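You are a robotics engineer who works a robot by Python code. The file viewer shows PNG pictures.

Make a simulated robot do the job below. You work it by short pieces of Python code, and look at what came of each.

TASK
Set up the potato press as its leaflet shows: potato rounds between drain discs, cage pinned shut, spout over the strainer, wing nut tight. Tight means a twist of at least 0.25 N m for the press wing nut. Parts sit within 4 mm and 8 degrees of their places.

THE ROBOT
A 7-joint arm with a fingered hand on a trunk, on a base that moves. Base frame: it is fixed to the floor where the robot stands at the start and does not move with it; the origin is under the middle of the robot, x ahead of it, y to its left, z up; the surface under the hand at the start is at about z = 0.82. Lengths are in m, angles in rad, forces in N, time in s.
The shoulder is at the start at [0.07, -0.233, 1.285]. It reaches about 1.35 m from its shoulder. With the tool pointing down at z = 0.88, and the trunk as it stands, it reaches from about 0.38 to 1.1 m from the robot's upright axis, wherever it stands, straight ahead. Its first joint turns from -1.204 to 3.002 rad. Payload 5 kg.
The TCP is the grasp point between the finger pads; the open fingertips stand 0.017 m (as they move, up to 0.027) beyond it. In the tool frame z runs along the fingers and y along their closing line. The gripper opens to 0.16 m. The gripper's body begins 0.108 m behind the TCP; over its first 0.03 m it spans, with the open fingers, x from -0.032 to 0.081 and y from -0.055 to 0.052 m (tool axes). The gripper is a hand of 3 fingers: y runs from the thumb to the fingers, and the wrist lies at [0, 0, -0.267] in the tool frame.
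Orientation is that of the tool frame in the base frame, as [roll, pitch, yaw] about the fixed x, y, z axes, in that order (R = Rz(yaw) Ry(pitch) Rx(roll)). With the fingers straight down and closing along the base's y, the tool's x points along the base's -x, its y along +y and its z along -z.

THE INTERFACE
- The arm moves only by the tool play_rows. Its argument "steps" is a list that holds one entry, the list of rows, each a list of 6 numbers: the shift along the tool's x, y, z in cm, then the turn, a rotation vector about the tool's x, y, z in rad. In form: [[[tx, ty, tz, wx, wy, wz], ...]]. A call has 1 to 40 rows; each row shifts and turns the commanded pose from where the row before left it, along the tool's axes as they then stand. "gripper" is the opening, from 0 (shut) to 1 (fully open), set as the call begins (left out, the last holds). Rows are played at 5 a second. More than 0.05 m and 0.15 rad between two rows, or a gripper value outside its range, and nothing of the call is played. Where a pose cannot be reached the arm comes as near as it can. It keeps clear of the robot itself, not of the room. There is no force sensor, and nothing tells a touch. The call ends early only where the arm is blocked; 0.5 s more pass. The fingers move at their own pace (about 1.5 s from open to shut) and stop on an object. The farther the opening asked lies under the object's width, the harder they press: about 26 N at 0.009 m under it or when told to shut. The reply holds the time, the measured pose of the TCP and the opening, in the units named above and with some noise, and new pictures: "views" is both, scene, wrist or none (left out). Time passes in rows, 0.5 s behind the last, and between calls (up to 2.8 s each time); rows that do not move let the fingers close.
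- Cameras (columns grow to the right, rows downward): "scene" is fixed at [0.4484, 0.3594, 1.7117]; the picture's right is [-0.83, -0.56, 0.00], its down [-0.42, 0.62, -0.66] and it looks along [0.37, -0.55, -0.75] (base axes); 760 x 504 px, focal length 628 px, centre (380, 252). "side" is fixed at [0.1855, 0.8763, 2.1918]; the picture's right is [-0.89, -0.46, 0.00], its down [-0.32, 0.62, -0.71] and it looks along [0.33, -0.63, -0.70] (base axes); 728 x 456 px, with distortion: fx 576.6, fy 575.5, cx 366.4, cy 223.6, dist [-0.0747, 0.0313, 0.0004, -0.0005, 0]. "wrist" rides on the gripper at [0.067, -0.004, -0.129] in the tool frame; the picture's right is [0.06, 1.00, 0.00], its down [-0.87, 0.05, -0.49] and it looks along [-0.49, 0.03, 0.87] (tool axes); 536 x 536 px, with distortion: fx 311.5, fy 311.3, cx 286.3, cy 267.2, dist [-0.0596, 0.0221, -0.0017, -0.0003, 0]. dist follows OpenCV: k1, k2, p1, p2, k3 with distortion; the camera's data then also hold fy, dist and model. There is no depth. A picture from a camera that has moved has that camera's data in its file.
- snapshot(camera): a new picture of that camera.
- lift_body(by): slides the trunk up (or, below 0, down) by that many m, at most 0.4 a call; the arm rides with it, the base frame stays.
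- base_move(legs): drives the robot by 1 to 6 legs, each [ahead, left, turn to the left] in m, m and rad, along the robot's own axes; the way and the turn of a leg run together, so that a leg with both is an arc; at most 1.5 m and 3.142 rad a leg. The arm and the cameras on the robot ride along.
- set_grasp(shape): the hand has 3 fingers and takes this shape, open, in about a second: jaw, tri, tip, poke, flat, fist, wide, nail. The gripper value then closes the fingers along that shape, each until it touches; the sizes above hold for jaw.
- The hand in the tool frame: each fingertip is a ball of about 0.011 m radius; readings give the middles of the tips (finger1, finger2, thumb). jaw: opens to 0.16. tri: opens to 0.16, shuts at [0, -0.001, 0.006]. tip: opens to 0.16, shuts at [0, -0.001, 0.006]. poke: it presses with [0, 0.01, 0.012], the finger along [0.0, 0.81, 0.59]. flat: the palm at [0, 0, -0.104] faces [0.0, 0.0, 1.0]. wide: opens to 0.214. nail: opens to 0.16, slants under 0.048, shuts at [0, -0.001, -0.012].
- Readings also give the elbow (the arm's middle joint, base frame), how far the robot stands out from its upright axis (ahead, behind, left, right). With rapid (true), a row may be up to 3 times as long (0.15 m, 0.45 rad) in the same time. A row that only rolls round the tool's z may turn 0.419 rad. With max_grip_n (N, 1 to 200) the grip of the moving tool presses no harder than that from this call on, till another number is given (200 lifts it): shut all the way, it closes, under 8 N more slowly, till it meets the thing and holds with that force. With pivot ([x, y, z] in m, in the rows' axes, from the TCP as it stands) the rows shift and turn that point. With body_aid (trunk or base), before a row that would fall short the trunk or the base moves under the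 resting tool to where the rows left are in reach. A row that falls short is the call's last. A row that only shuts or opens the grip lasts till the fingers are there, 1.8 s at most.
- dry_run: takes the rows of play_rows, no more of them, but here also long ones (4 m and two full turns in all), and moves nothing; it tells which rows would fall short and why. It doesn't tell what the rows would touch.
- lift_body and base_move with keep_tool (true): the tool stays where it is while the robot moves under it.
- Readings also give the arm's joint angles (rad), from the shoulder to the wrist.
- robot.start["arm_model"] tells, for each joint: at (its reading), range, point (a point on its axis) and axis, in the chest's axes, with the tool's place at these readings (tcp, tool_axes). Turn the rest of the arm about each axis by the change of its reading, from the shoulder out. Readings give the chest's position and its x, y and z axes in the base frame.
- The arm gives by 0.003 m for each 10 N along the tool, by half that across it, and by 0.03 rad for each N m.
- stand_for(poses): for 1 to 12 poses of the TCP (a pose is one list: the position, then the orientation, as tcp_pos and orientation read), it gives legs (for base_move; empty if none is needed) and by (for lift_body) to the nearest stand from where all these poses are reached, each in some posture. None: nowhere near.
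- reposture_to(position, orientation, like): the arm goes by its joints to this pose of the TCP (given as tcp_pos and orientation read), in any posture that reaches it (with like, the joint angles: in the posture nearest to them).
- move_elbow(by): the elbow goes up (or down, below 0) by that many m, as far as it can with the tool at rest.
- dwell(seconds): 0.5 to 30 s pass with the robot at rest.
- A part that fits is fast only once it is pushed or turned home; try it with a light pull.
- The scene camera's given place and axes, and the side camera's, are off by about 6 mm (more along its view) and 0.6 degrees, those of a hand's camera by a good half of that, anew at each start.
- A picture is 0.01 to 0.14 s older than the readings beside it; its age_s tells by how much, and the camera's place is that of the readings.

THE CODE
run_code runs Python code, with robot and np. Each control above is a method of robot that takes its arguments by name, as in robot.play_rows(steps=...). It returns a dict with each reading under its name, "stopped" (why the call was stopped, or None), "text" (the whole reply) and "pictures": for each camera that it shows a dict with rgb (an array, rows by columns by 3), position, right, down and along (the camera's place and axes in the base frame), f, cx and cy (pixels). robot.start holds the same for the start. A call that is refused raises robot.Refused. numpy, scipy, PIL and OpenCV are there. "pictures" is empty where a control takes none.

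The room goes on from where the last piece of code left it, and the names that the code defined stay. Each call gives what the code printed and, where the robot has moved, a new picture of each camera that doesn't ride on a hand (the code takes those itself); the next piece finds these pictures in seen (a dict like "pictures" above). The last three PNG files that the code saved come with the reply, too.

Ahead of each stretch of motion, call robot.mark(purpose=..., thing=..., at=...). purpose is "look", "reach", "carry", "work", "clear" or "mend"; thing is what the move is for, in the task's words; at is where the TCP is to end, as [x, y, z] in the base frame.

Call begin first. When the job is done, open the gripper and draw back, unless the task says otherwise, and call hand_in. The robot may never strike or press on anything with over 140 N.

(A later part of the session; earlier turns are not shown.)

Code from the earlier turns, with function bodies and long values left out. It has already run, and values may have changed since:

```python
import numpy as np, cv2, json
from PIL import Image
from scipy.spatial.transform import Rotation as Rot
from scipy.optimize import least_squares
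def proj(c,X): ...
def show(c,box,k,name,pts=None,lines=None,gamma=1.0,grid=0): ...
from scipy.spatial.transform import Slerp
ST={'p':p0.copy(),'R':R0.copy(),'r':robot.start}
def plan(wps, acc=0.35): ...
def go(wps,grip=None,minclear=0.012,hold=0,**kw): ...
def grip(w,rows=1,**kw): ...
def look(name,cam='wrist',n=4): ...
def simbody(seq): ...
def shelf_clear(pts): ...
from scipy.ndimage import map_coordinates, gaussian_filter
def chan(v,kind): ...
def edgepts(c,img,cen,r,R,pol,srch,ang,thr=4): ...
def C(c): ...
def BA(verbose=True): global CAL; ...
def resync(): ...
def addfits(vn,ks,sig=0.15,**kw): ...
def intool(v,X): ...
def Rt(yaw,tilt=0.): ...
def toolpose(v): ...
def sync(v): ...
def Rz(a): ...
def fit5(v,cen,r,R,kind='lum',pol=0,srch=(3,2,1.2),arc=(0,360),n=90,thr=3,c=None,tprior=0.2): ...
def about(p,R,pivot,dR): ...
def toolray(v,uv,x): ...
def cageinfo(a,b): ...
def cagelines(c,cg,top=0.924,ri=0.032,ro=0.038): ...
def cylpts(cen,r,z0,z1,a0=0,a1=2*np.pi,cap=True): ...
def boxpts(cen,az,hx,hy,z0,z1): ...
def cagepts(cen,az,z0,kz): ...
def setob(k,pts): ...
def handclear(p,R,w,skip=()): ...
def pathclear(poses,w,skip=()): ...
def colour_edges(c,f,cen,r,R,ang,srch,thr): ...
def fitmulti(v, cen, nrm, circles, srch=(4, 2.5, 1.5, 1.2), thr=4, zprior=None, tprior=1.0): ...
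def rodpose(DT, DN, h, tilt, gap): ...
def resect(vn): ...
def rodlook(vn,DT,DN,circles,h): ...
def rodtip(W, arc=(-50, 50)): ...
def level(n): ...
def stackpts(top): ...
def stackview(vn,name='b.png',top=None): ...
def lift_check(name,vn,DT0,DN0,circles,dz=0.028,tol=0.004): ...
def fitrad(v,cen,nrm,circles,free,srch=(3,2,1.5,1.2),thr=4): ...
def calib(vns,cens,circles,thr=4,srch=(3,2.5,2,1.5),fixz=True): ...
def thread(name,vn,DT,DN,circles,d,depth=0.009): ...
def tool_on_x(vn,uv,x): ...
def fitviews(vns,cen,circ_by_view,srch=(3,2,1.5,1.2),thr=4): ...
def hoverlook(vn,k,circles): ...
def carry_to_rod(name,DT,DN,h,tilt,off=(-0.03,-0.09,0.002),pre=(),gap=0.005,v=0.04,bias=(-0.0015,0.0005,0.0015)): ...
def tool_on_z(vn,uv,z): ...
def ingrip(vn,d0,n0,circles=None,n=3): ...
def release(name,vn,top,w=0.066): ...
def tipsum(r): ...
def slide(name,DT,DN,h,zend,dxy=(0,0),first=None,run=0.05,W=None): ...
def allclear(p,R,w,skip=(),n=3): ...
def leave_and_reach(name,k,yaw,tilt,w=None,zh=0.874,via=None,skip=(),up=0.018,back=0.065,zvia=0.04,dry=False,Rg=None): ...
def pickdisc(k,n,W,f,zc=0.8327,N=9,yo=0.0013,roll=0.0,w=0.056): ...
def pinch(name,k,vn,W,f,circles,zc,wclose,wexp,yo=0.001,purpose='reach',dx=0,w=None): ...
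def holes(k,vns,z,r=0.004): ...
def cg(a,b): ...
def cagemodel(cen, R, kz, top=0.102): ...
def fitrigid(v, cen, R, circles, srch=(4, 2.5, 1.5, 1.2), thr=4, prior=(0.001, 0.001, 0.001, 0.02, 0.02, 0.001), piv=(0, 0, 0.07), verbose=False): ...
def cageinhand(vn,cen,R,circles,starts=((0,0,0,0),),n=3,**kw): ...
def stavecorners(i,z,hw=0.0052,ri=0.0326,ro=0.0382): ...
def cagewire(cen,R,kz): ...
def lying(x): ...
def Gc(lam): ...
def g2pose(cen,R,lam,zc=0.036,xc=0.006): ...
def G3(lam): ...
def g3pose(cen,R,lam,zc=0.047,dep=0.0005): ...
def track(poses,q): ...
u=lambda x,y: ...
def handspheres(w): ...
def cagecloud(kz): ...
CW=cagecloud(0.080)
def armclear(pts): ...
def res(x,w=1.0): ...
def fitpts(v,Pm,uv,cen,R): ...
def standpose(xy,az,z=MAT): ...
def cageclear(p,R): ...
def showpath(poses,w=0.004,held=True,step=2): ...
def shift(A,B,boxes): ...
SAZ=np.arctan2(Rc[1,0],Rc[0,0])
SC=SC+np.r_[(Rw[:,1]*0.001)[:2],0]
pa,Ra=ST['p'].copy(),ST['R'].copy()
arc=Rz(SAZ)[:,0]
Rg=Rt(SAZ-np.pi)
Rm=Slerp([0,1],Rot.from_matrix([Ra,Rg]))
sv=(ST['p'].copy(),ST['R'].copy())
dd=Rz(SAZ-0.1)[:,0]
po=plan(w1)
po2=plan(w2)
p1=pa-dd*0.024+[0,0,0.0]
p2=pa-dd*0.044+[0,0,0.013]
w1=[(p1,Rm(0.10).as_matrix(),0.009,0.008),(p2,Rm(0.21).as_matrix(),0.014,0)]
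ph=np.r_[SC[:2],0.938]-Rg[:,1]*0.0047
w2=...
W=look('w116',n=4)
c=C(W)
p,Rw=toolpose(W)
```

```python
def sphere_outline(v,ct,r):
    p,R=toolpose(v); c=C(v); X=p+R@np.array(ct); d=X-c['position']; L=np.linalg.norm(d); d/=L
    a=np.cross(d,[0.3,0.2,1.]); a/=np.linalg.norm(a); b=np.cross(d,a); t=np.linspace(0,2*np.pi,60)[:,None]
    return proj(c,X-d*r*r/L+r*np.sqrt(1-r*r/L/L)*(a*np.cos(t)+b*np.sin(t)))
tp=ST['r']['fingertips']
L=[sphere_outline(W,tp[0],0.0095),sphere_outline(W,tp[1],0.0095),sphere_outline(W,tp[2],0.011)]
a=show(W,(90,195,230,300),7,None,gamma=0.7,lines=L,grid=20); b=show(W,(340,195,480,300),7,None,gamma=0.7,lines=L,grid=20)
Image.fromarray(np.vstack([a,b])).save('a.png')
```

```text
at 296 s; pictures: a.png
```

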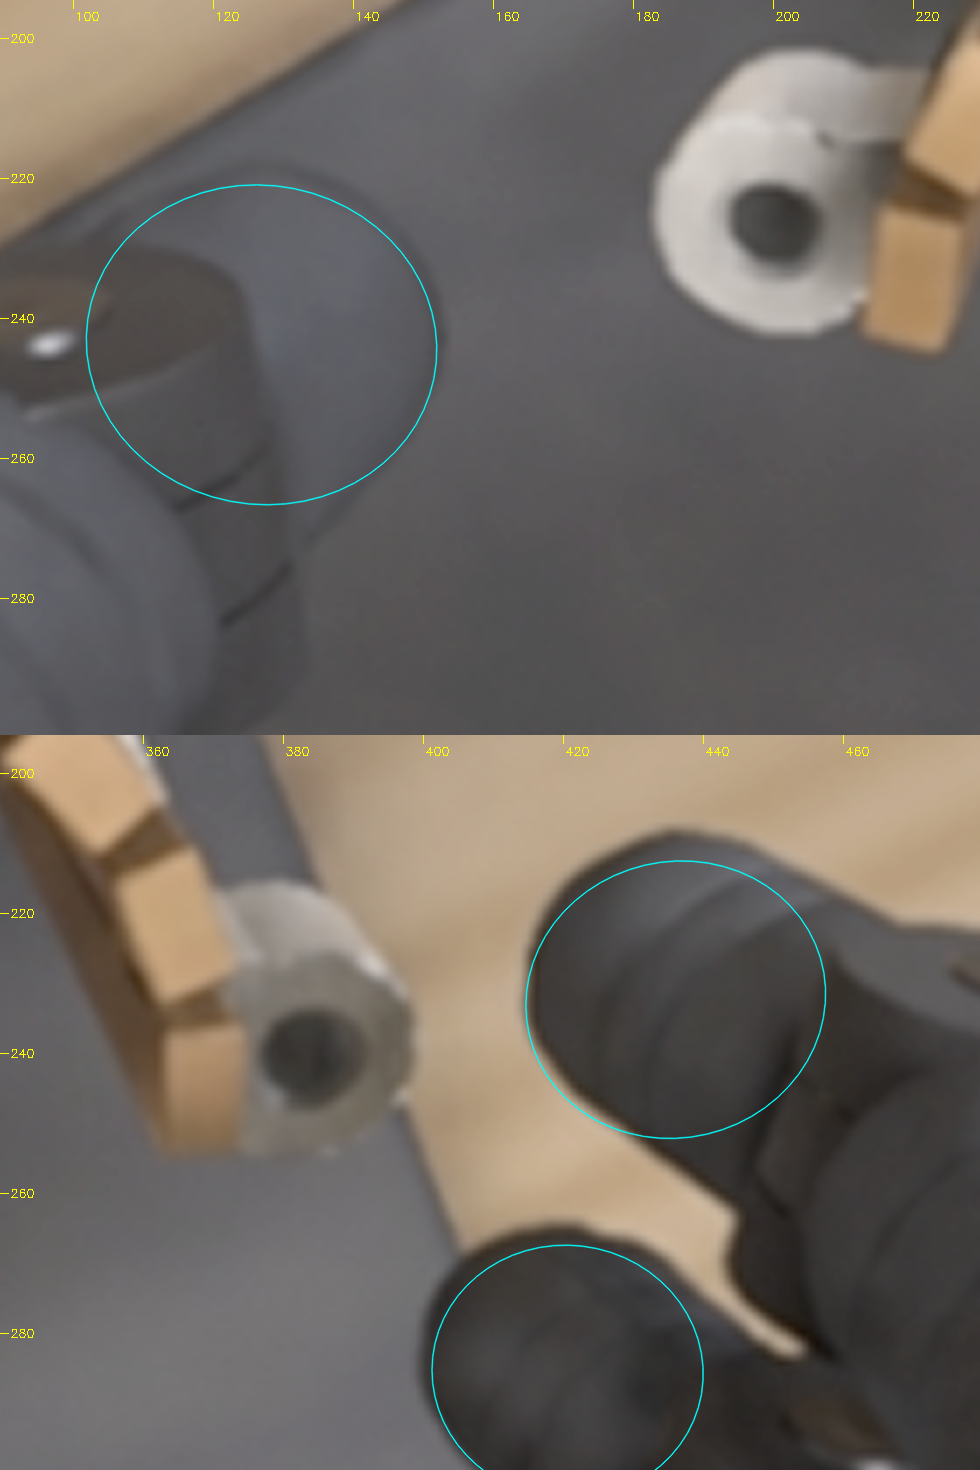

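```python
def arcpts(o,r,a0,a1,n):
    a=np.radians(np.linspace(a0,a1,n)); return np.c_[r*np.cos(a),r*np.sin(a),0*a]+o, np.c_[-np.sin(a),np.cos(a),0*a]
def segpts(A,B,n,m=0.2):
    t=np.linspace(m,1-m,n)[:,None]; d=(B-A)/np.linalg.norm(B-A); return A+(B-A)*t, np.tile(d,(n,1))
def cagefeat(kz,side='convex',bands=None,staves=range(9)):
    F=[]
    for i in staves:
        A=stavecorners(i,0.102)
        F.append(('in%d'%i,)+segpts(A[0],A[3],4))
        F.append(('out%d'%i,)+segpts(A[1],A[2],4))
        F.append(('sa%d'%i,)+segpts(A[0],A[1],2,0.3)); F.append(('sb%d'%i,)+segpts(A[3],A[2],2,0.3))
    for s in (1,-1):
        F.append(('hole%d'%s,)+arcpts((0,s*0.05,kz-0.0004),0.0034,0,345,20))
        F.append(('kn%d'%s,)+arcpts((0,s*0.05,kz),0.0088,s*80,s*190,14))
    if bands:
        for z,r in bands: F.append(('band%.3f'%z,)+arcpts((0,0,z),r,-35,35,16))
    return F
def fitfeat(v,cen,R,F,srch=(3,2,1.5,1.2),thr=4,prior=(1e-3,1e-3,1e-3,0.05,0.05,1e-3),piv=(0,0,0.08),verbose=False):
    c=C(v); f=v['f32']; cen=np.array(cen,float); R=np.array(R); piv=np.array(piv,float); c0=cen+R@piv; R0=R.copy(); pr=np.array(prior)
    Pa=np.vstack([x[1] for x in F]); Ta=np.vstack([x[2] for x in F]); nm=np.concatenate([[x[0]]*len(x[1]) for x in F])
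    for sr in srch:
        X=Pa@R.T+cen; uv=proj(c,X); tn=proj(c,X+1e-4*Ta@R.T)-uv; tn/=np.linalg.norm(tn,axis=1,keepdims=True); n=np.c_[tn[:,1],-tn[:,0]]
        s=np.arange(-sr-0.5,sr+0.51,0.1); Pp=uv[:,None]+n[:,None]*s[None,:,None]
        prf=np.stack([map_coordinates(f[...,i],[Pp[...,1],Pp[...,0]],order=3,mode='nearest') for i in range(3)],-1)
        g=np.linalg.norm(prf[:,10:]-prf[:,:-10],axis=-1); ss=s[5:-5]; k=g.argmax(1); ok=(k>0)&(k<len(ss)-1)&(g.max(1)>thr)
        E=(uv+n*ss[k][:,None])[ok]; N=n[ok]; Pl=Pa[ok]
        def un(x):
            Rr=Rot.from_rotvec(x[3:]*0.01).as_matrix()@R; return cen+R@piv+x[:3]*1e-3-Rr@piv,Rr
        def res(x):
            ce,Rr=un(x); return np.r_[((proj(c,ce+Pl@Rr.T)-E)*N).sum(1),np.r_[(ce+Rr@piv-c0)*1e3,Rot.from_matrix(Rr@R0.T).as_rotvec()*100]*pr]
        s=least_squares(res,np.zeros(6),loss='soft_l1',f_scale=0.5); cen,R=un(s.x)
    e=s.fun[:-6]
    if verbose:
        print({k:round(float(np.mean(e[nm[ok]==k])),1) for k in dict.fromkeys(nm[ok])})
    return dict(cen=cen,R=R,rms=round(float(np.median(np.abs(e))),2),n=int((np.abs(e)<0.8).sum()),tot=len(Pa),E=E)
FW=cagefeat(0.080)
f=fitfeat(W,SC,Rz(SAZ),FW,verbose=True,prior=(1e-3,1e-3,1e-3,3,3,1e-3)); print(f['cen'],f['R'],f['rms'],f['n'],f['tot'])
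print([intool(W,f['cen']+f['R']@[0,s*0.05,0.072]) for s in (1,-1)])
show(W,(170,125,410,270),5,'a.png',gamma=0.7,lines=[proj(c,x) for x in cagewire(f['cen'],f['R'],0.080)],grid=20)
```

```text
{np.str_('in0'): 1.1, np.str_('out0'): 0.3, np.str_('sa0'): -0.4, np.str_('in1'): 0.2, np.str_('out1'): 0.6, np.str_('sa1'): -0.1, np.str_('in2'): 0.2, np.str_('out2'): 0.5, np.str_('sa2'): -0.1, np.str_('in3'): 0.0, np.str_('out3'): -0.3, np.str_('sa3'): -0.2, np.str_('in4'): -0.0, np.str_('out4'): -0.5, np.str_('sa4'): -0.4, np.str_('in5'): 0.1, np.str_('out5'): -0.7, np.str_('sa5'): -0.7, np.str_('in6'): 0.1, np.str_('out6'): 0.0, np.str_('sa6'): -0.9, np.str_('sb6'): 1.1, np.str_('in7'): 0.3, np.str_('out7'): 0.1, np.str_('sa7'): -0.9, np.str_('sb7'): 1.0, np.str_('in8'): 0.2, np.str_('out8'): -0.0, np.str_('sa8'): -1.0, np.str_('sb8'): 0.8, np.str_('hole1'): 0.1, np.str_('kn1'): 0.1, np.str_('hole-1'): 0.4, np.str_('kn-1'): -0.1}
[ 0.7073 -0.2499  0.8348] [[-0.8227 -0.5684 -0.    ]
 [ 0.5684 -0.8227 -0.0004]
 [ 0.0002 -0.0003  1.    ]] 0.21 130 176
[array([ 0.0025, -0.0448,  0.0328]), array([0.0014, 0.0552, 0.0331])]
at 296 s; pictures: a.png
```

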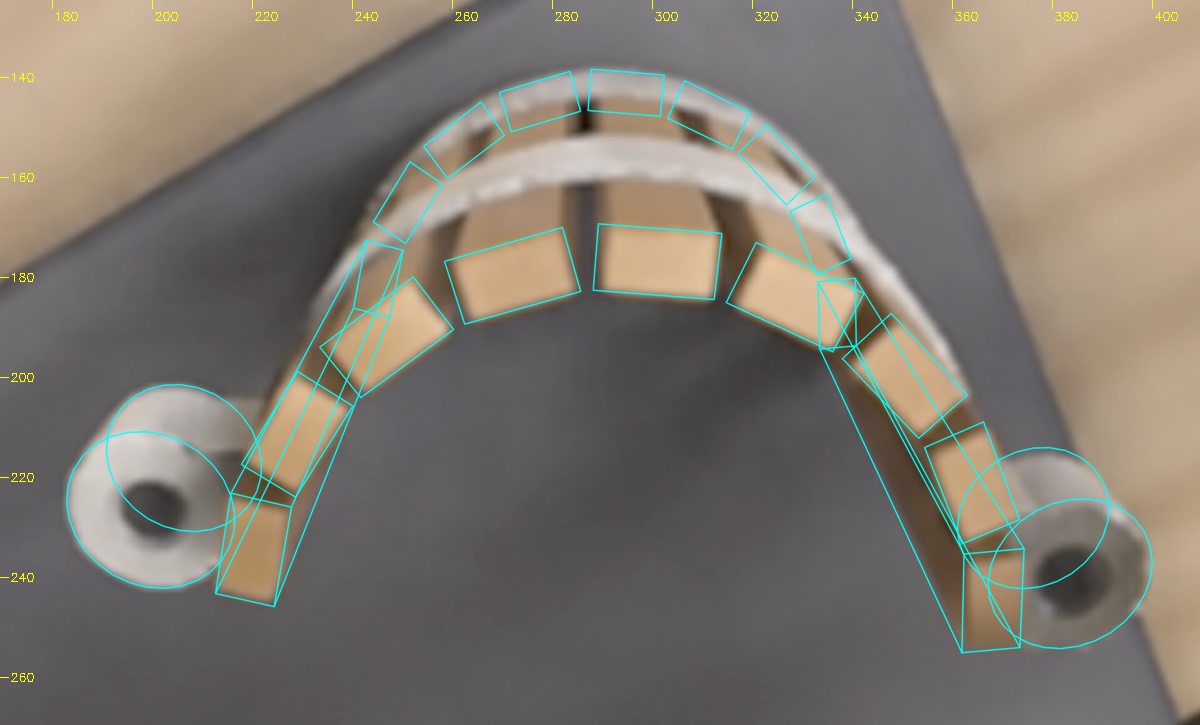

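```python
_sc=stavecorners
def stavecorners(i,z,hw=0.0047,ri=0.0326,ro=0.0382): return _sc(i,z,hw,ri,ro)
FW=cagefeat(0.080)
def g7target(W,f,kz,flip,K=(0.001,0.0047,0.007)):
    az=np.arctan2(f['R'][1,0],f['R'][0,0]); Rg=Rt(az-np.pi if flip else az); p,Rw=toolpose(W)
    Rcmd=Rg@Rw.T@ST['R']   # take out the present orientation error
    return f['cen']+f['R']@[0,0,kz-0.008]-Rg@np.array(K),Rcmd
def g7look(vn,cen,R,F,kz,n=3,box=(100,125,470,330),prior=(1e-3,1e-3,1e-3,3,3,1e-3),**kw):
    W=look(vn,n=n); f=fitfeat(W,cen,R,F,srch=(5,3,2,1.5,1.2),prior=prior,**kw); p,Rw=toolpose(W); c=C(W)
    f['ct']=intool(W,f['cen']); f['Rt']=Rw.T@f['R']
    K=sorted([intool(W,f['cen']+f['R']@[0,s*0.05,kz-0.008]) for s in (1,-1)],key=lambda k:k[1]); f['K']=np.array(K)
    print(vn,'tcp',p,'foot',f['cen'],'up',f['R'][:,2].round(4),'az',round(np.arctan2(f['R'][1,0],f['R'][0,0]),4),f['rms'],f['n'],f['tot']); print('   thumb knuckle',(K[0]*1000).round(1),'finger knuckle',(K[1]*1000).round(1))
    show(W,box,3.3,'a.png',gamma=0.7,lines=[proj(c,x) for x in cagewire(f['cen'],f['R'],kz)],grid=20); return W,f
f=fitfeat(W,f['cen'],f['R'],FW,prior=(1e-3,1e-3,1e-3,3,3,1e-3))
pg,Rgc=g7target(W,f,0.080,True); print(pg,toolpose(W)[0],ST['p'],Rot.from_matrix(Rgc@ST['R'].T).as_rotvec())
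sync(W)
go([(np.r_[pg[:2],pg[2]+0.014],Rgc,0.008,0.004),(pg,Rgc,0.006,0)],grip=0.119,hold=1)
W,f=g7look('w117',f['cen'],f['R'],FW,0.080)
```

```text
[ 0.7054 -0.2543  0.9141] [ 0.7058 -0.2553  0.9398] [ 0.7055 -0.254   0.938 ] [-0.0005  0.0038 -0.0152]
4 rows; clear (np.float64(0.105), np.float64(0.105), array([ 2.54,  0.29, -2.05,  2.01, -1.01,  0.77,  1.99]), np.float64(0.0))
t 297.0 tcp [ 0.705  -0.2544  0.9146] err mm [-0.4 -0.1  0.5] rot [ 3. -3. -2.] w 0.1194 stop None
   q [2.548, 0.29, -2.051, 2.016, -1.004, 0.768, 1.993] elb [0.3894, -0.553, 1.3888] chest z 0.9447 shelf 0.116 tips [[0.0147, 0.0712, 0.0061], [-0.0152, 0.0711, 0.006], [-0.0007, -0.0722, 0.004]]
w117 tcp [ 0.7053 -0.2533  0.9155] foot [ 0.7076 -0.2472  0.8348] up [0.0017 0.0016 1.    ] az 2.5294 0.29 164 176
   thumb knuckle [  1.7 -43.6   8.5] finger knuckle [ 1.3 56.4  8.9]
at 297 s; pictures: scene, side, a.png
```

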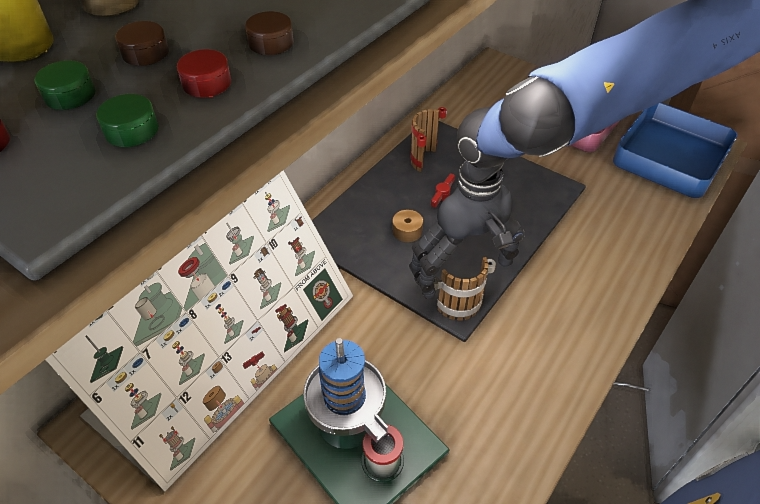

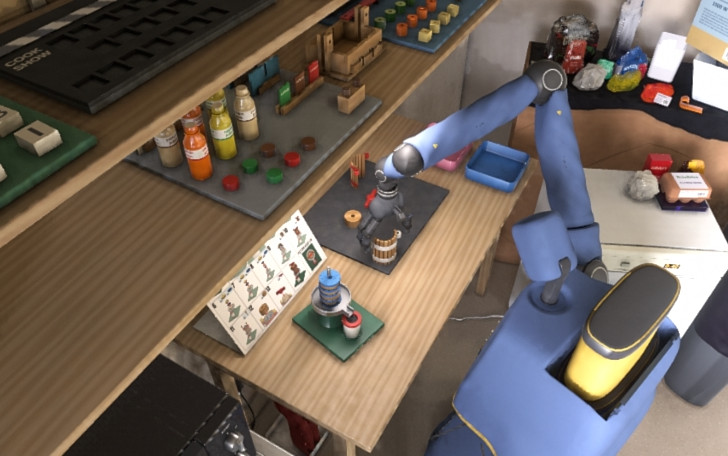

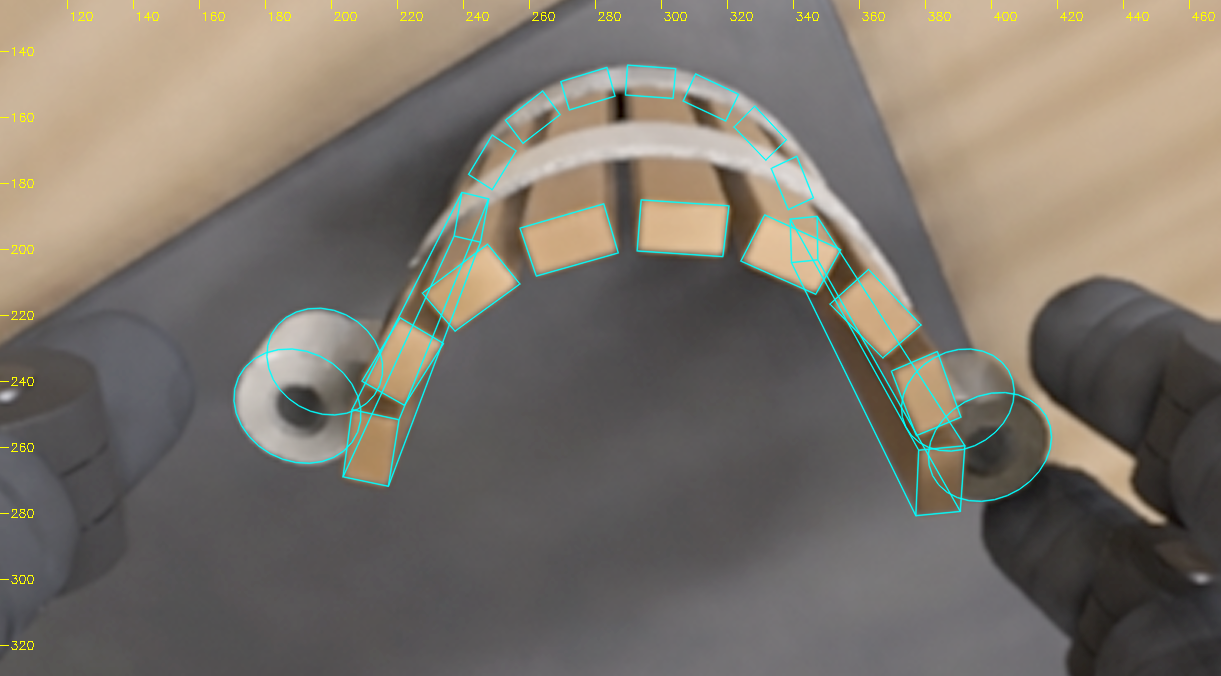

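```python
def rel(d,v=0.004,**kw): return go([(ST['p']+ST['R']@np.array(d),ST['R'],v,0)],**kw)
rel([0.0005,0.0015,0.0028],grip=0.114,hold=1)
W,f=g7look('w118',f['cen'],f['R'],FW,0.080)
tp=ST['r']['fingertips']
L=[sphere_outline(W,np.array(tp[0])+[0.001,0,0],0.0102),sphere_outline(W,np.array(tp[1])+[0.001,0,0],0.0102),sphere_outline(W,np.array(tp[2])+[0.001,0,0],0.0118)]
a=show(W,(90,195,230,300),7,None,gamma=0.6,lines=L,grid=20); b=show(W,(340,195,480,300),7,None,gamma=0.6,lines=L,grid=20)
Image.fromarray(np.vstack([a,b])).save('b.png')
```

```text
1 rows; clear (np.float64(0.117), np.float64(0.117), array([ 2.54,  0.29, -2.05,  2.01, -1.  ,  0.77,  1.99]), np.float64(0.0))
t 297.9 tcp [ 0.7055 -0.2522  0.9123] err mm [-0.3  0.6  1. ] rot [ 3. -3. -2.] w 0.1134 stop None
   q [2.543, 0.288, -2.049, 2.018, -1.002, 0.761, 1.998] elb [0.3907, -0.5573, 1.388] chest z 0.9447 shelf 0.117 tips [[0.0155, 0.0675, 0.0066], [-0.0151, 0.0663, 0.0072], [0.0, -0.0674, 0.0051]]
w118 tcp [ 0.7054 -0.2512  0.9127] foot [ 0.7071 -0.2468  0.8354] up [-0.0008  0.0001  1.    ] az 2.5306 0.27 160 176
   thumb knuckle [  1.2 -45.5   5.2] finger knuckle [ 1.1 54.5  5.4]
at 298 s; pictures: scene, side, a.png, b.png
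```

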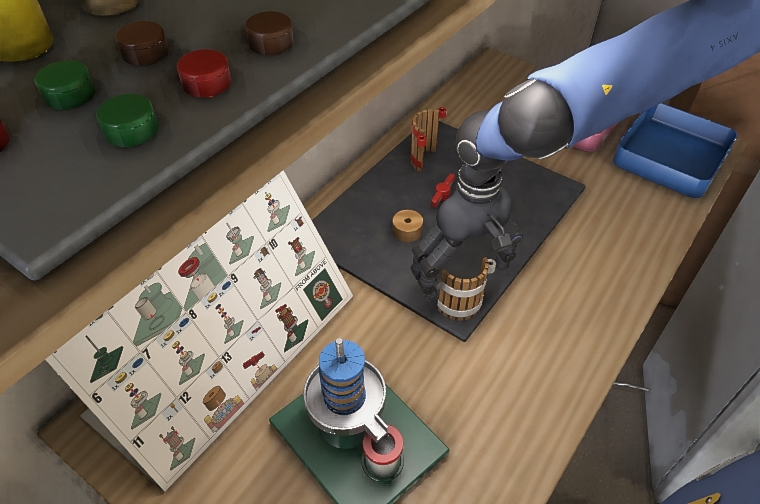

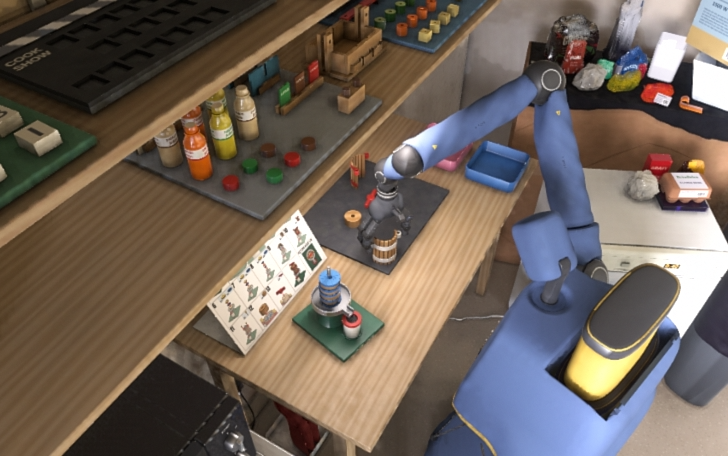

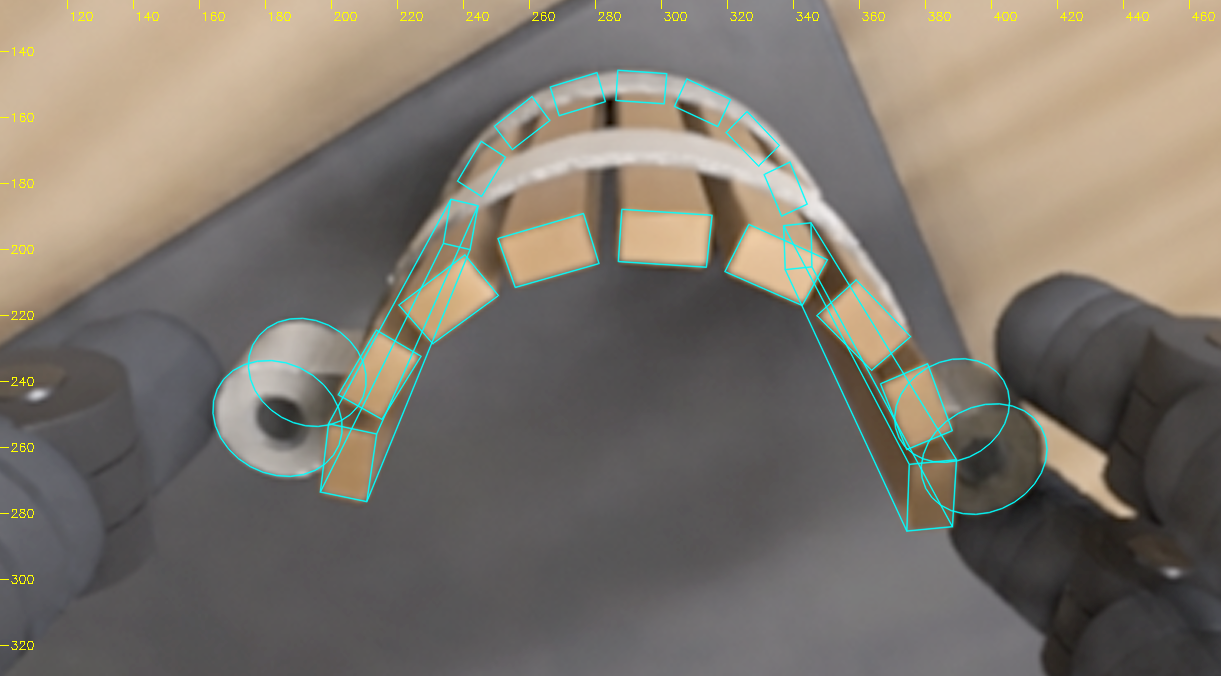

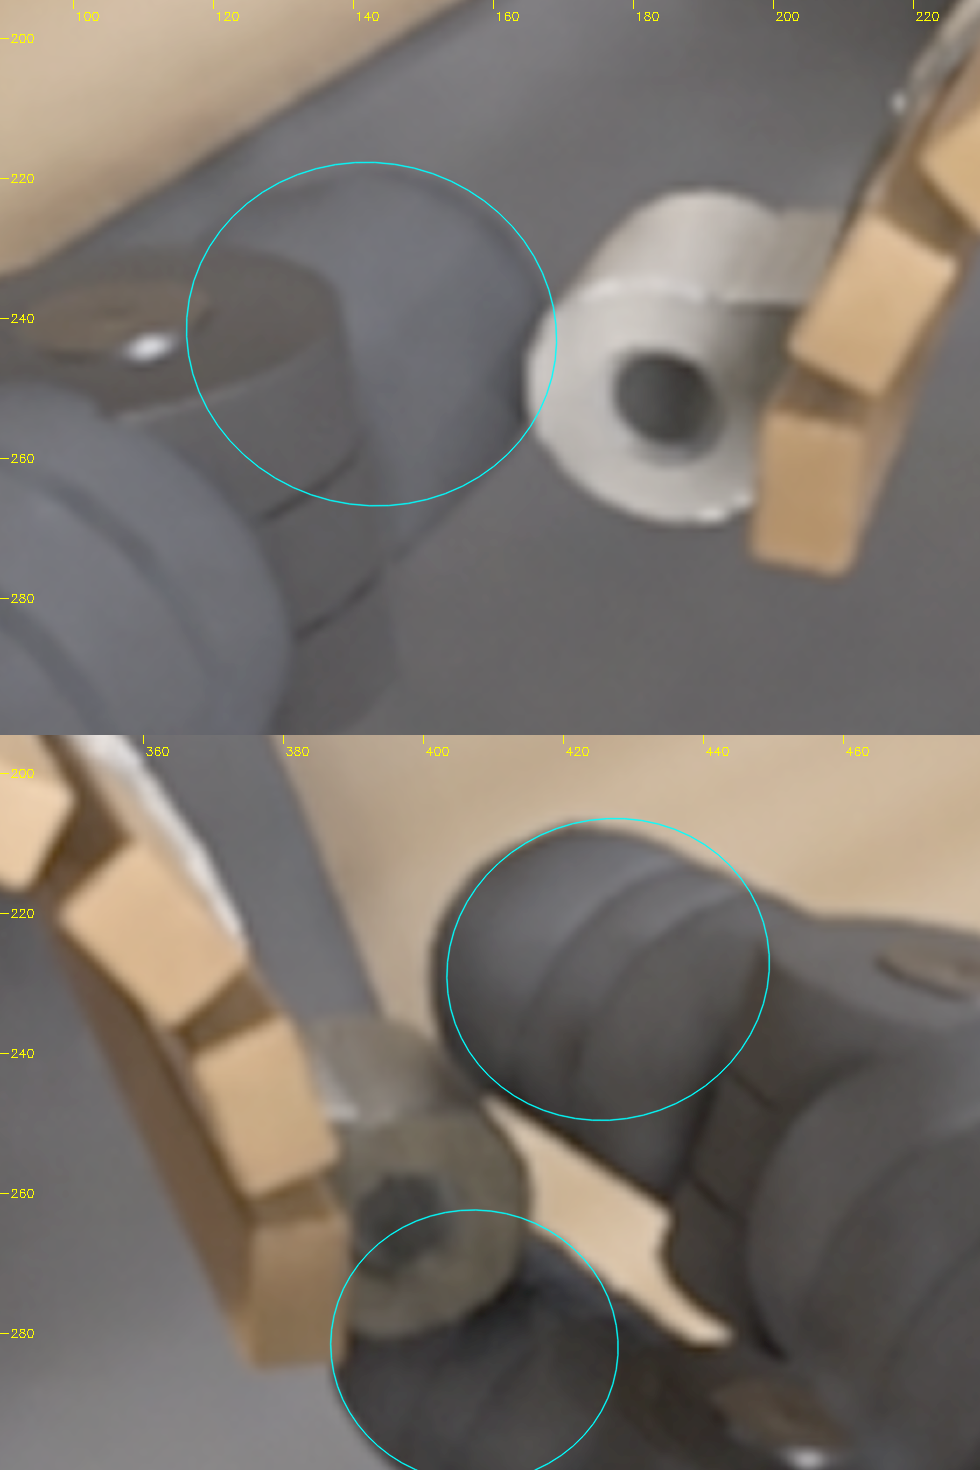

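```python
W0=W
r=grip(0.107,rows=1,max_grip_n=10)
W,f=g7look('w119',f['cen'],f['R'],FW,0.080,n=2)
W,f=g7look('w120',f['cen'],f['R'],FW,0.080,n=2)
tp=ST['r']['fingertips']
L=[sphere_outline(W,np.array(tp[0])+[0.001,0,0],0.0102),sphere_outline(W,np.array(tp[1])+[0.001,0,0],0.0102),sphere_outline(W,np.array(tp[2])+[0.001,0,0],0.0118)]
a=show(W,(90,195,230,300),7,None,gamma=0.6,lines=L,grid=20); b=show(W,(340,195,480,300),7,None,gamma=0.6,lines=L,grid=20)
Image.fromarray(np.vstack([a,b])).save('b.png')
```

```text
t 299.0 tcp [ 0.7056 -0.2523  0.9122] err mm [-0.2  0.5  0.9] rot [ 3. -3. -2.] w 0.1043 stop None
   q [2.543, 0.288, -2.049, 2.018, -1.002, 0.761, 1.998] elb [0.3907, -0.5573, 1.388] chest z 0.9447 shelf 0.117 tips [[0.0153, 0.0631, 0.0058], [-0.0145, 0.0627, 0.006], [0.0004, -0.0634, 0.0049]]
w119 tcp [ 0.7055 -0.2513  0.9126] foot [ 0.708  -0.2459  0.8356] up [-0.0017  0.0043  1.    ] az 2.5318 0.25 151 176
   thumb knuckle [  1.2 -44.    4.7] finger knuckle [ 1.2 56.   5.3]
w120 tcp [ 0.7055 -0.2513  0.9126] foot [ 0.7081 -0.246   0.8356] up [-0.0022  0.0051  1.    ] az 2.5317 0.28 149 176
   thumb knuckle [  1.2 -44.    4.7] finger knuckle [ 1.2 56.   5.3]
at 299 s; pictures: scene, side, a.png, b.png
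```

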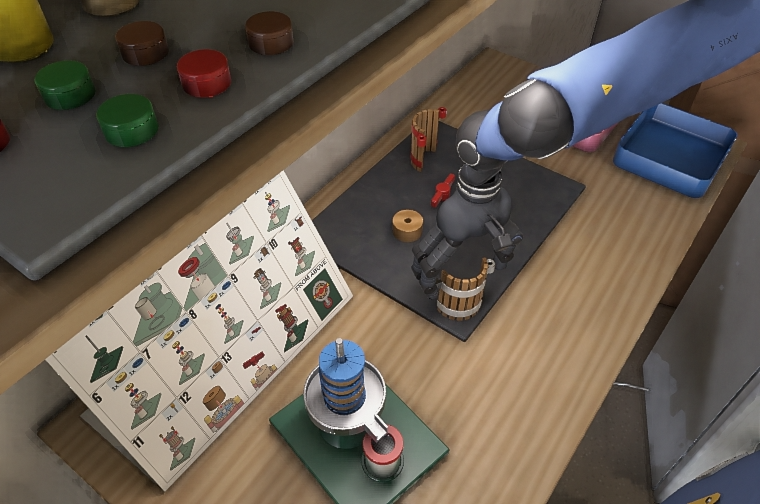

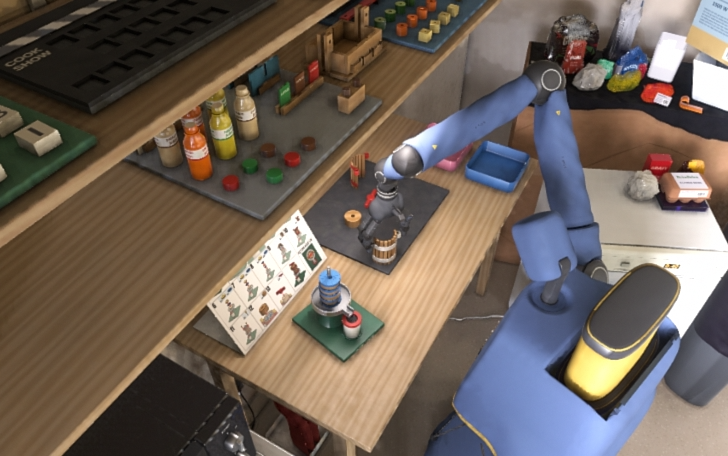

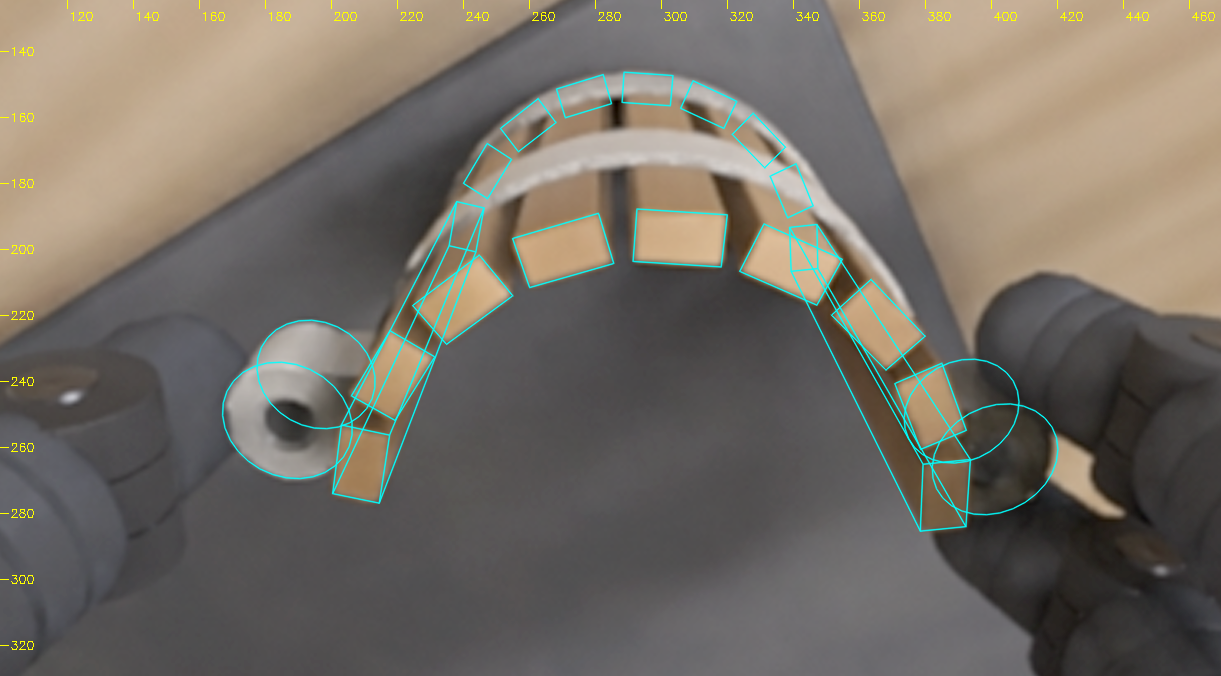

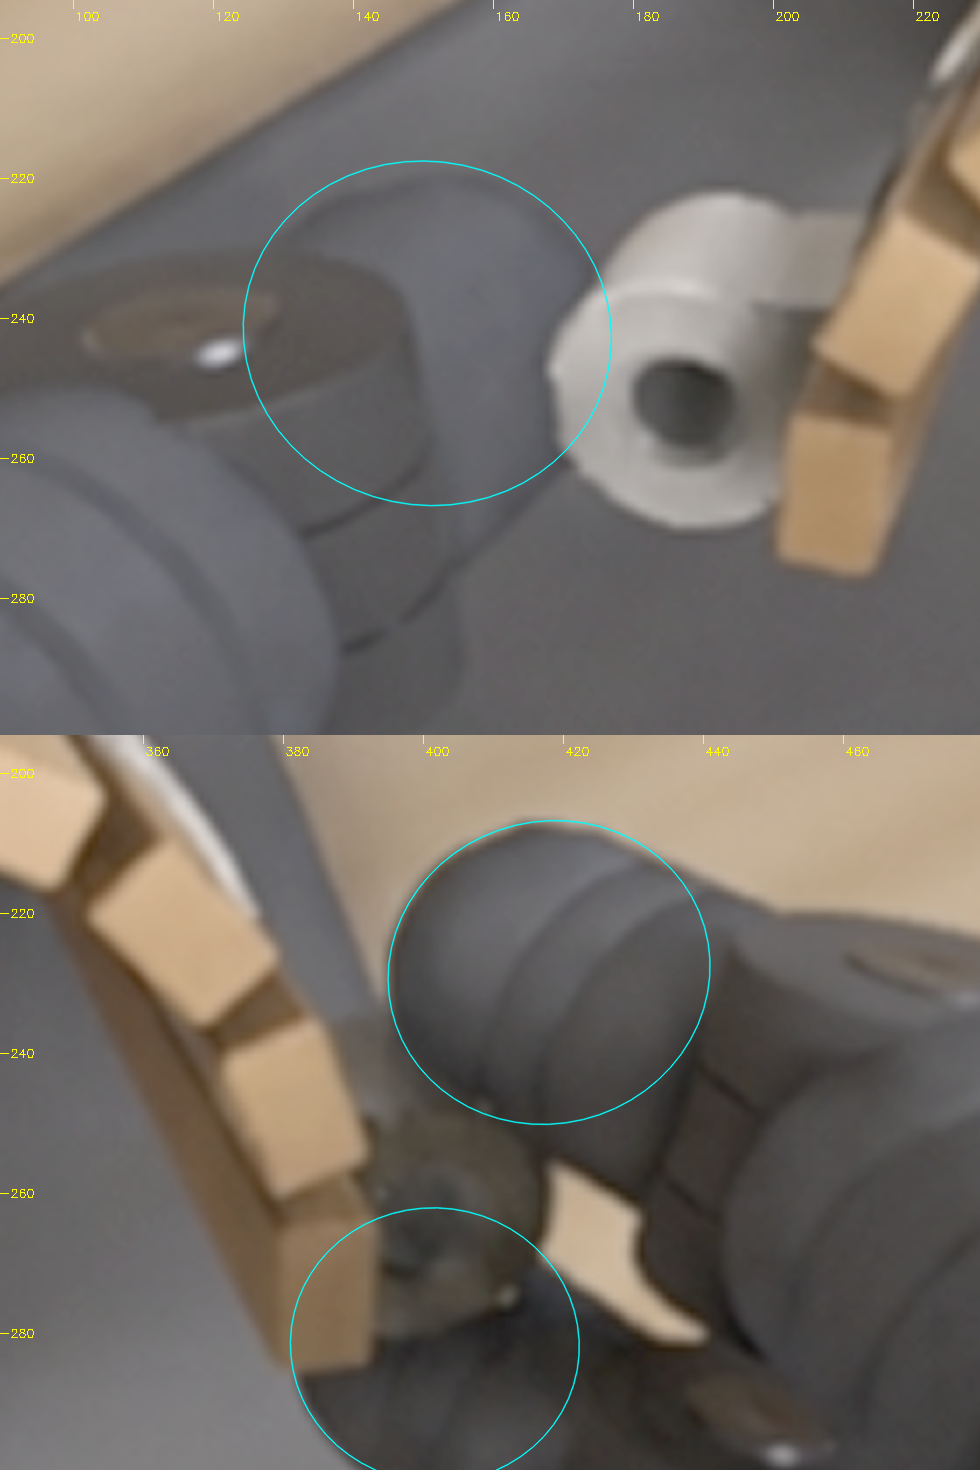

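```python
W0=W; f0=f
robot.mark(purpose='carry',thing='white-knuckle cage half',at=[0.7326,0.0362,0.9955])
go([(ST['p']+[0,0,0.005],ST['R'],0.003,0)],hold=2)
FWB=cagefeat(0.080)
W,f=g7look('w121',f['cen']+[0,0,0.005],f['R'],FW,0.080,n=2,prior=(1e-3,1e-3,1e-3,0.1,0.1,1e-3))
print(f['ct'],Rot.from_matrix(f['Rt']@f0['Rt'].T).as_rotvec())
BX=[(175,238,200,262),(285,180,325,210),(195,250,222,280),(368,235,396,288),(270,140,320,158)]
print(shift(W0,W,BX))
```

```text
2 rows; clear (np.float64(0.114), np.float64(0.114), array([ 2.55,  0.29, -2.05,  2.01, -1.  ,  0.77,  1.99]), np.float64(0.0))
t 300.1 tcp [ 0.7059 -0.2506  0.9159] err mm [ 0.1  2.2 -0.4] rot [ 3. -3. -2.] w 0.1077 stop None
   q [2.546, 0.286, -2.047, 2.012, -1.005, 0.768, 1.993] elb [0.3885, -0.5547, 1.3896] chest z 0.9447 shelf 0.115 tips [[0.0147, 0.0637, 0.0068], [-0.0146, 0.0636, 0.0071], [0.0, -0.064, 0.005]]
w121 tcp [ 0.7062 -0.252   0.9162] foot [ 0.7116 -0.2456  0.8364] up [-0.0435 -0.0144  0.999 ] az 2.5318 0.22 156 176
   thumb knuckle [  1.2 -44.3   9.7] finger knuckle [ 1.2 55.7  6.3]
[-0.0009  0.0081  0.0799] [-0.0397 -0.0215 -0.0007]
[(1.49, -5.35, 0.97), (-4.21, -4.95, 0.98), (-0.37, -6.2, 0.91), (-4.37, -4.17, 0.97), (2.54, 1.67, 0.97)]
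at 300 s; pictures: scene, side, a.png
```

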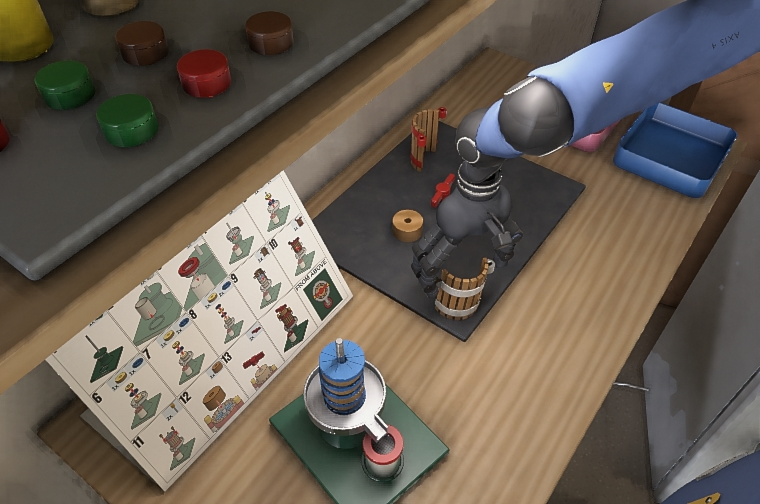

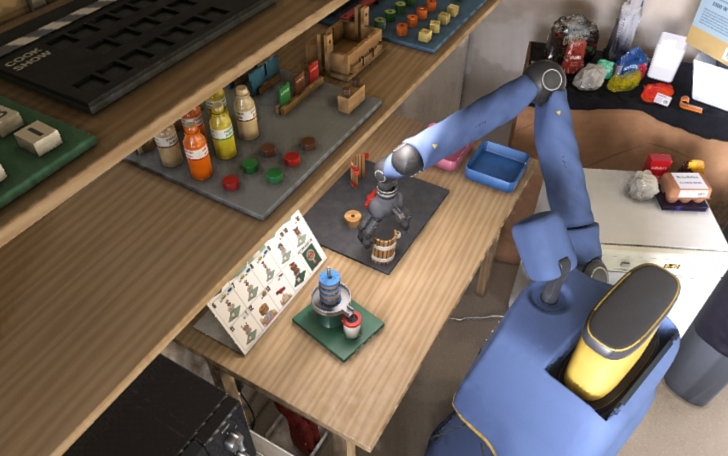

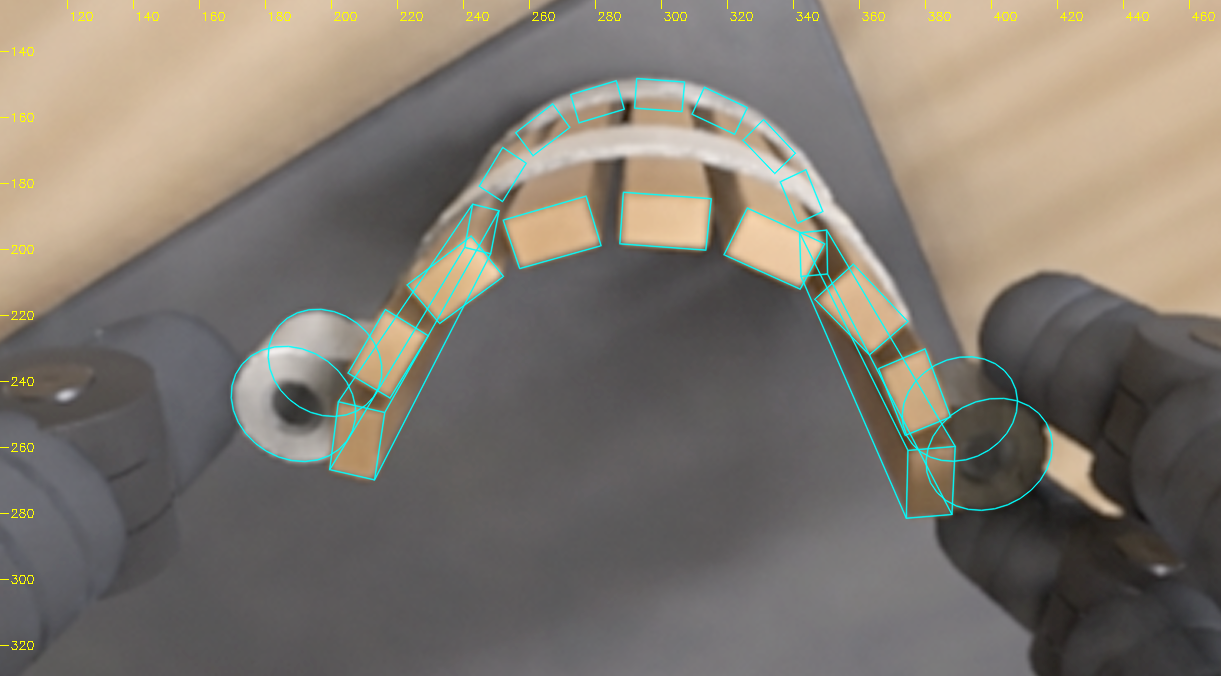

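```python
robot.mark(purpose='mend',thing='white-knuckle cage half',at=[float(v) for v in ST['p']-[0,0,0.005]])
go([(ST['p']-[0,0,0.0052],ST['R'],0.003,0)])
W,f=g7look('w122',f0['cen'],f0['R'],FW,0.080,n=2,prior=(1e-3,1e-3,1e-3,0.1,0.1,1e-3))
K=f['K']
if abs(K[0,0]-0.001)<0.001 and abs(K[0,2]-0.005)<0.003:
    r=grip(0.102,rows=1,max_grip_n=10)
    W,f=g7look('w123',f['cen'],f['R'],FW,0.080,n=2,prior=(1e-3,1e-3,1e-3,0.1,0.1,1e-3))
```

```text
2 rows; clear (np.float64(0.116), np.float64(0.116), array([ 2.54,  0.29, -2.05,  2.01, -1.  ,  0.76,  1.99]), np.float64(0.0))
t 301.0 tcp [ 0.7051 -0.2517  0.9121] err mm [-0.7  1.1  1. ] rot [ 5. -4. -2.] w 0.107 stop None
   q [2.539, 0.288, -2.046, 2.018, -1.004, 0.759, 1.998] elb [0.3921, -0.5546, 1.3883] chest z 0.9447 shelf 0.117 tips [[0.0147, 0.0637, 0.0068], [-0.0146, 0.0636, 0.0071], [0.0, -0.064, 0.005]]
w122 tcp [ 0.7056 -0.2517  0.9105] foot [ 0.7081 -0.2464  0.8334] up [-0.0014  0.0012  1.    ] az 2.53 0.25 154 176
   thumb knuckle [  1.1 -44.2   4.8] finger knuckle [ 1.  55.8  5.2]
t 301.9 tcp [ 0.7049 -0.2517  0.9117] err mm [-0.9  1.1  0.6] rot [ 5. -4. -2.] w 0.1029 stop None
   q [2.539, 0.288, -2.046, 2.018, -1.004, 0.759, 1.998] elb [0.3921, -0.5546, 1.3883] chest z 0.9447 shelf 0.117 tips [[0.0155, 0.062, 0.0062], [-0.0148, 0.0619, 0.0063], [0.0004, -0.0629, 0.0052]]
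w123 tcp [ 0.7054 -0.2516  0.91  ] foot [ 0.7073 -0.2462  0.8334] up [0.0038 0.001  1.    ] az 2.5297 0.24 156 176
   thumb knuckle [  1.4 -44.2   4.3] finger knuckle [ 1.2 55.8  4.9]
at 302 s; pictures: scene, side, a.png
```

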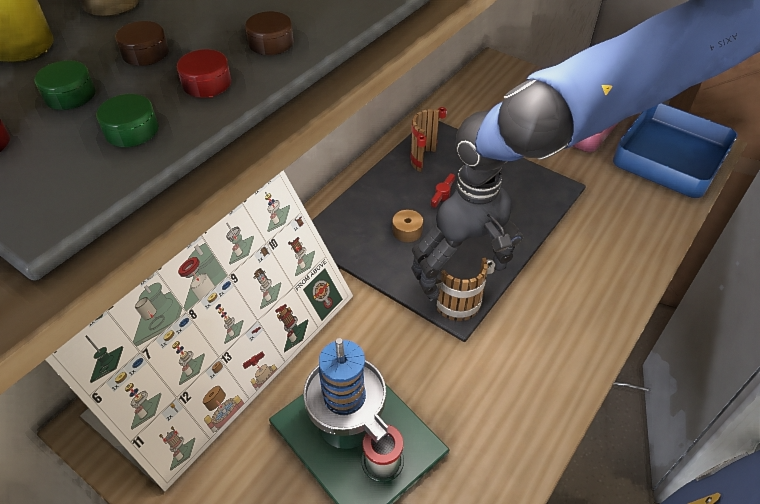

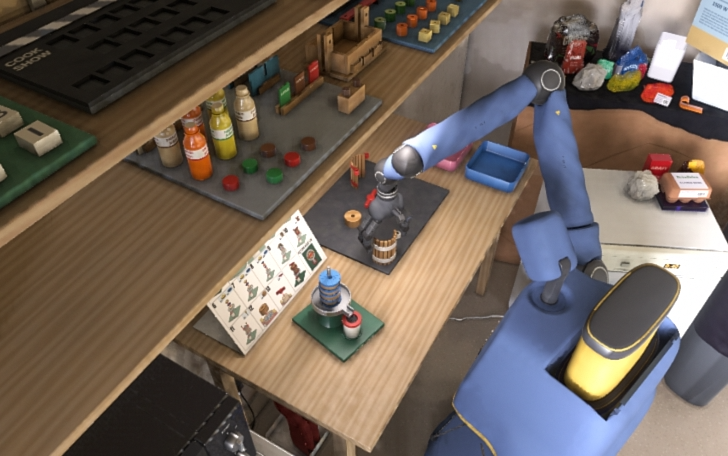

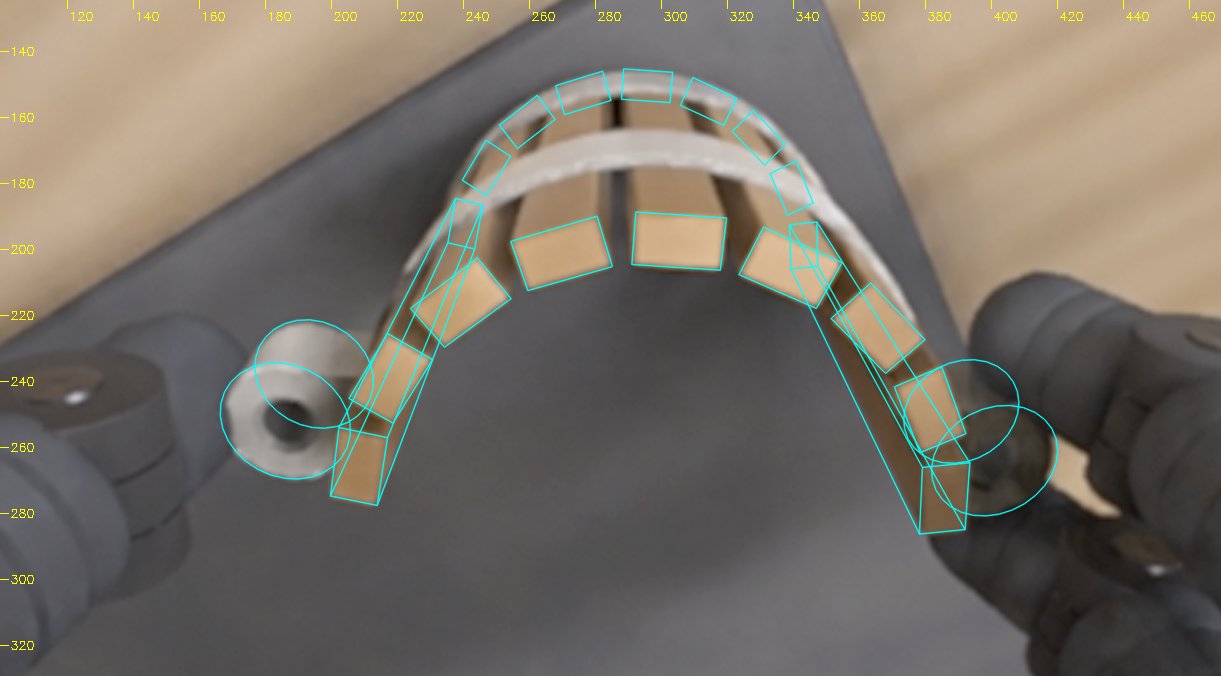

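```python
W0=W; f0=f
robot.mark(purpose='carry',thing='white-knuckle cage half',at=[0.7326,0.0362,0.9955])
go([(ST['p']+[0,0,0.007],ST['R'],0.003,0)],hold=2)
W,f=g7look('w124',f['cen']+[0,0,0.006],f['R'],FW,0.080,n=2,prior=(1e-3,1e-3,1e-3,0.1,0.1,1e-3))
print(f['ct'],Rot.from_matrix(f['Rt']@f0['Rt'].T).as_rotvec())
print(shift(W0,W,BX))
```

```text
3 rows; clear (np.float64(0.113), np.float64(0.113), array([ 2.55,  0.29, -2.05,  2.01, -1.01,  0.78,  1.98]), np.float64(0.0))
t 303.0 tcp [ 0.7051 -0.2526  0.9182] err mm [-0.7  0.2  0.1] rot [ 5. -4. -2.] w 0.1031 stop None
   q [2.546, 0.29, -2.044, 2.012, -1.011, 0.77, 1.991] elb [0.3896, -0.5556, 1.3853] chest z 0.9447 shelf 0.114 tips [[0.0153, 0.0631, 0.0063], [-0.0144, 0.0632, 0.0051], [0.0, -0.064, 0.005]]
w124 tcp [ 0.7056 -0.2528  0.9171] foot [ 0.7096 -0.2487  0.8406] up [-0.0233  0.0186  0.9996] az 2.5312 0.26 148 176
   thumb knuckle [  1.3 -44.2   4.4] finger knuckle [ 1.2 55.8  4.8]
[-0.0011  0.0055  0.0765] [-0.002  -0.0324 -0.0011]
[(-0.46, -0.48, 0.99), (-0.29, -3.21, 0.99), (0.18, -1.94, 0.97), (0.08, -2.58, 0.99), (-0.14, 2.47, 0.96)]
at 303 s; pictures: scene, side, a.png
```

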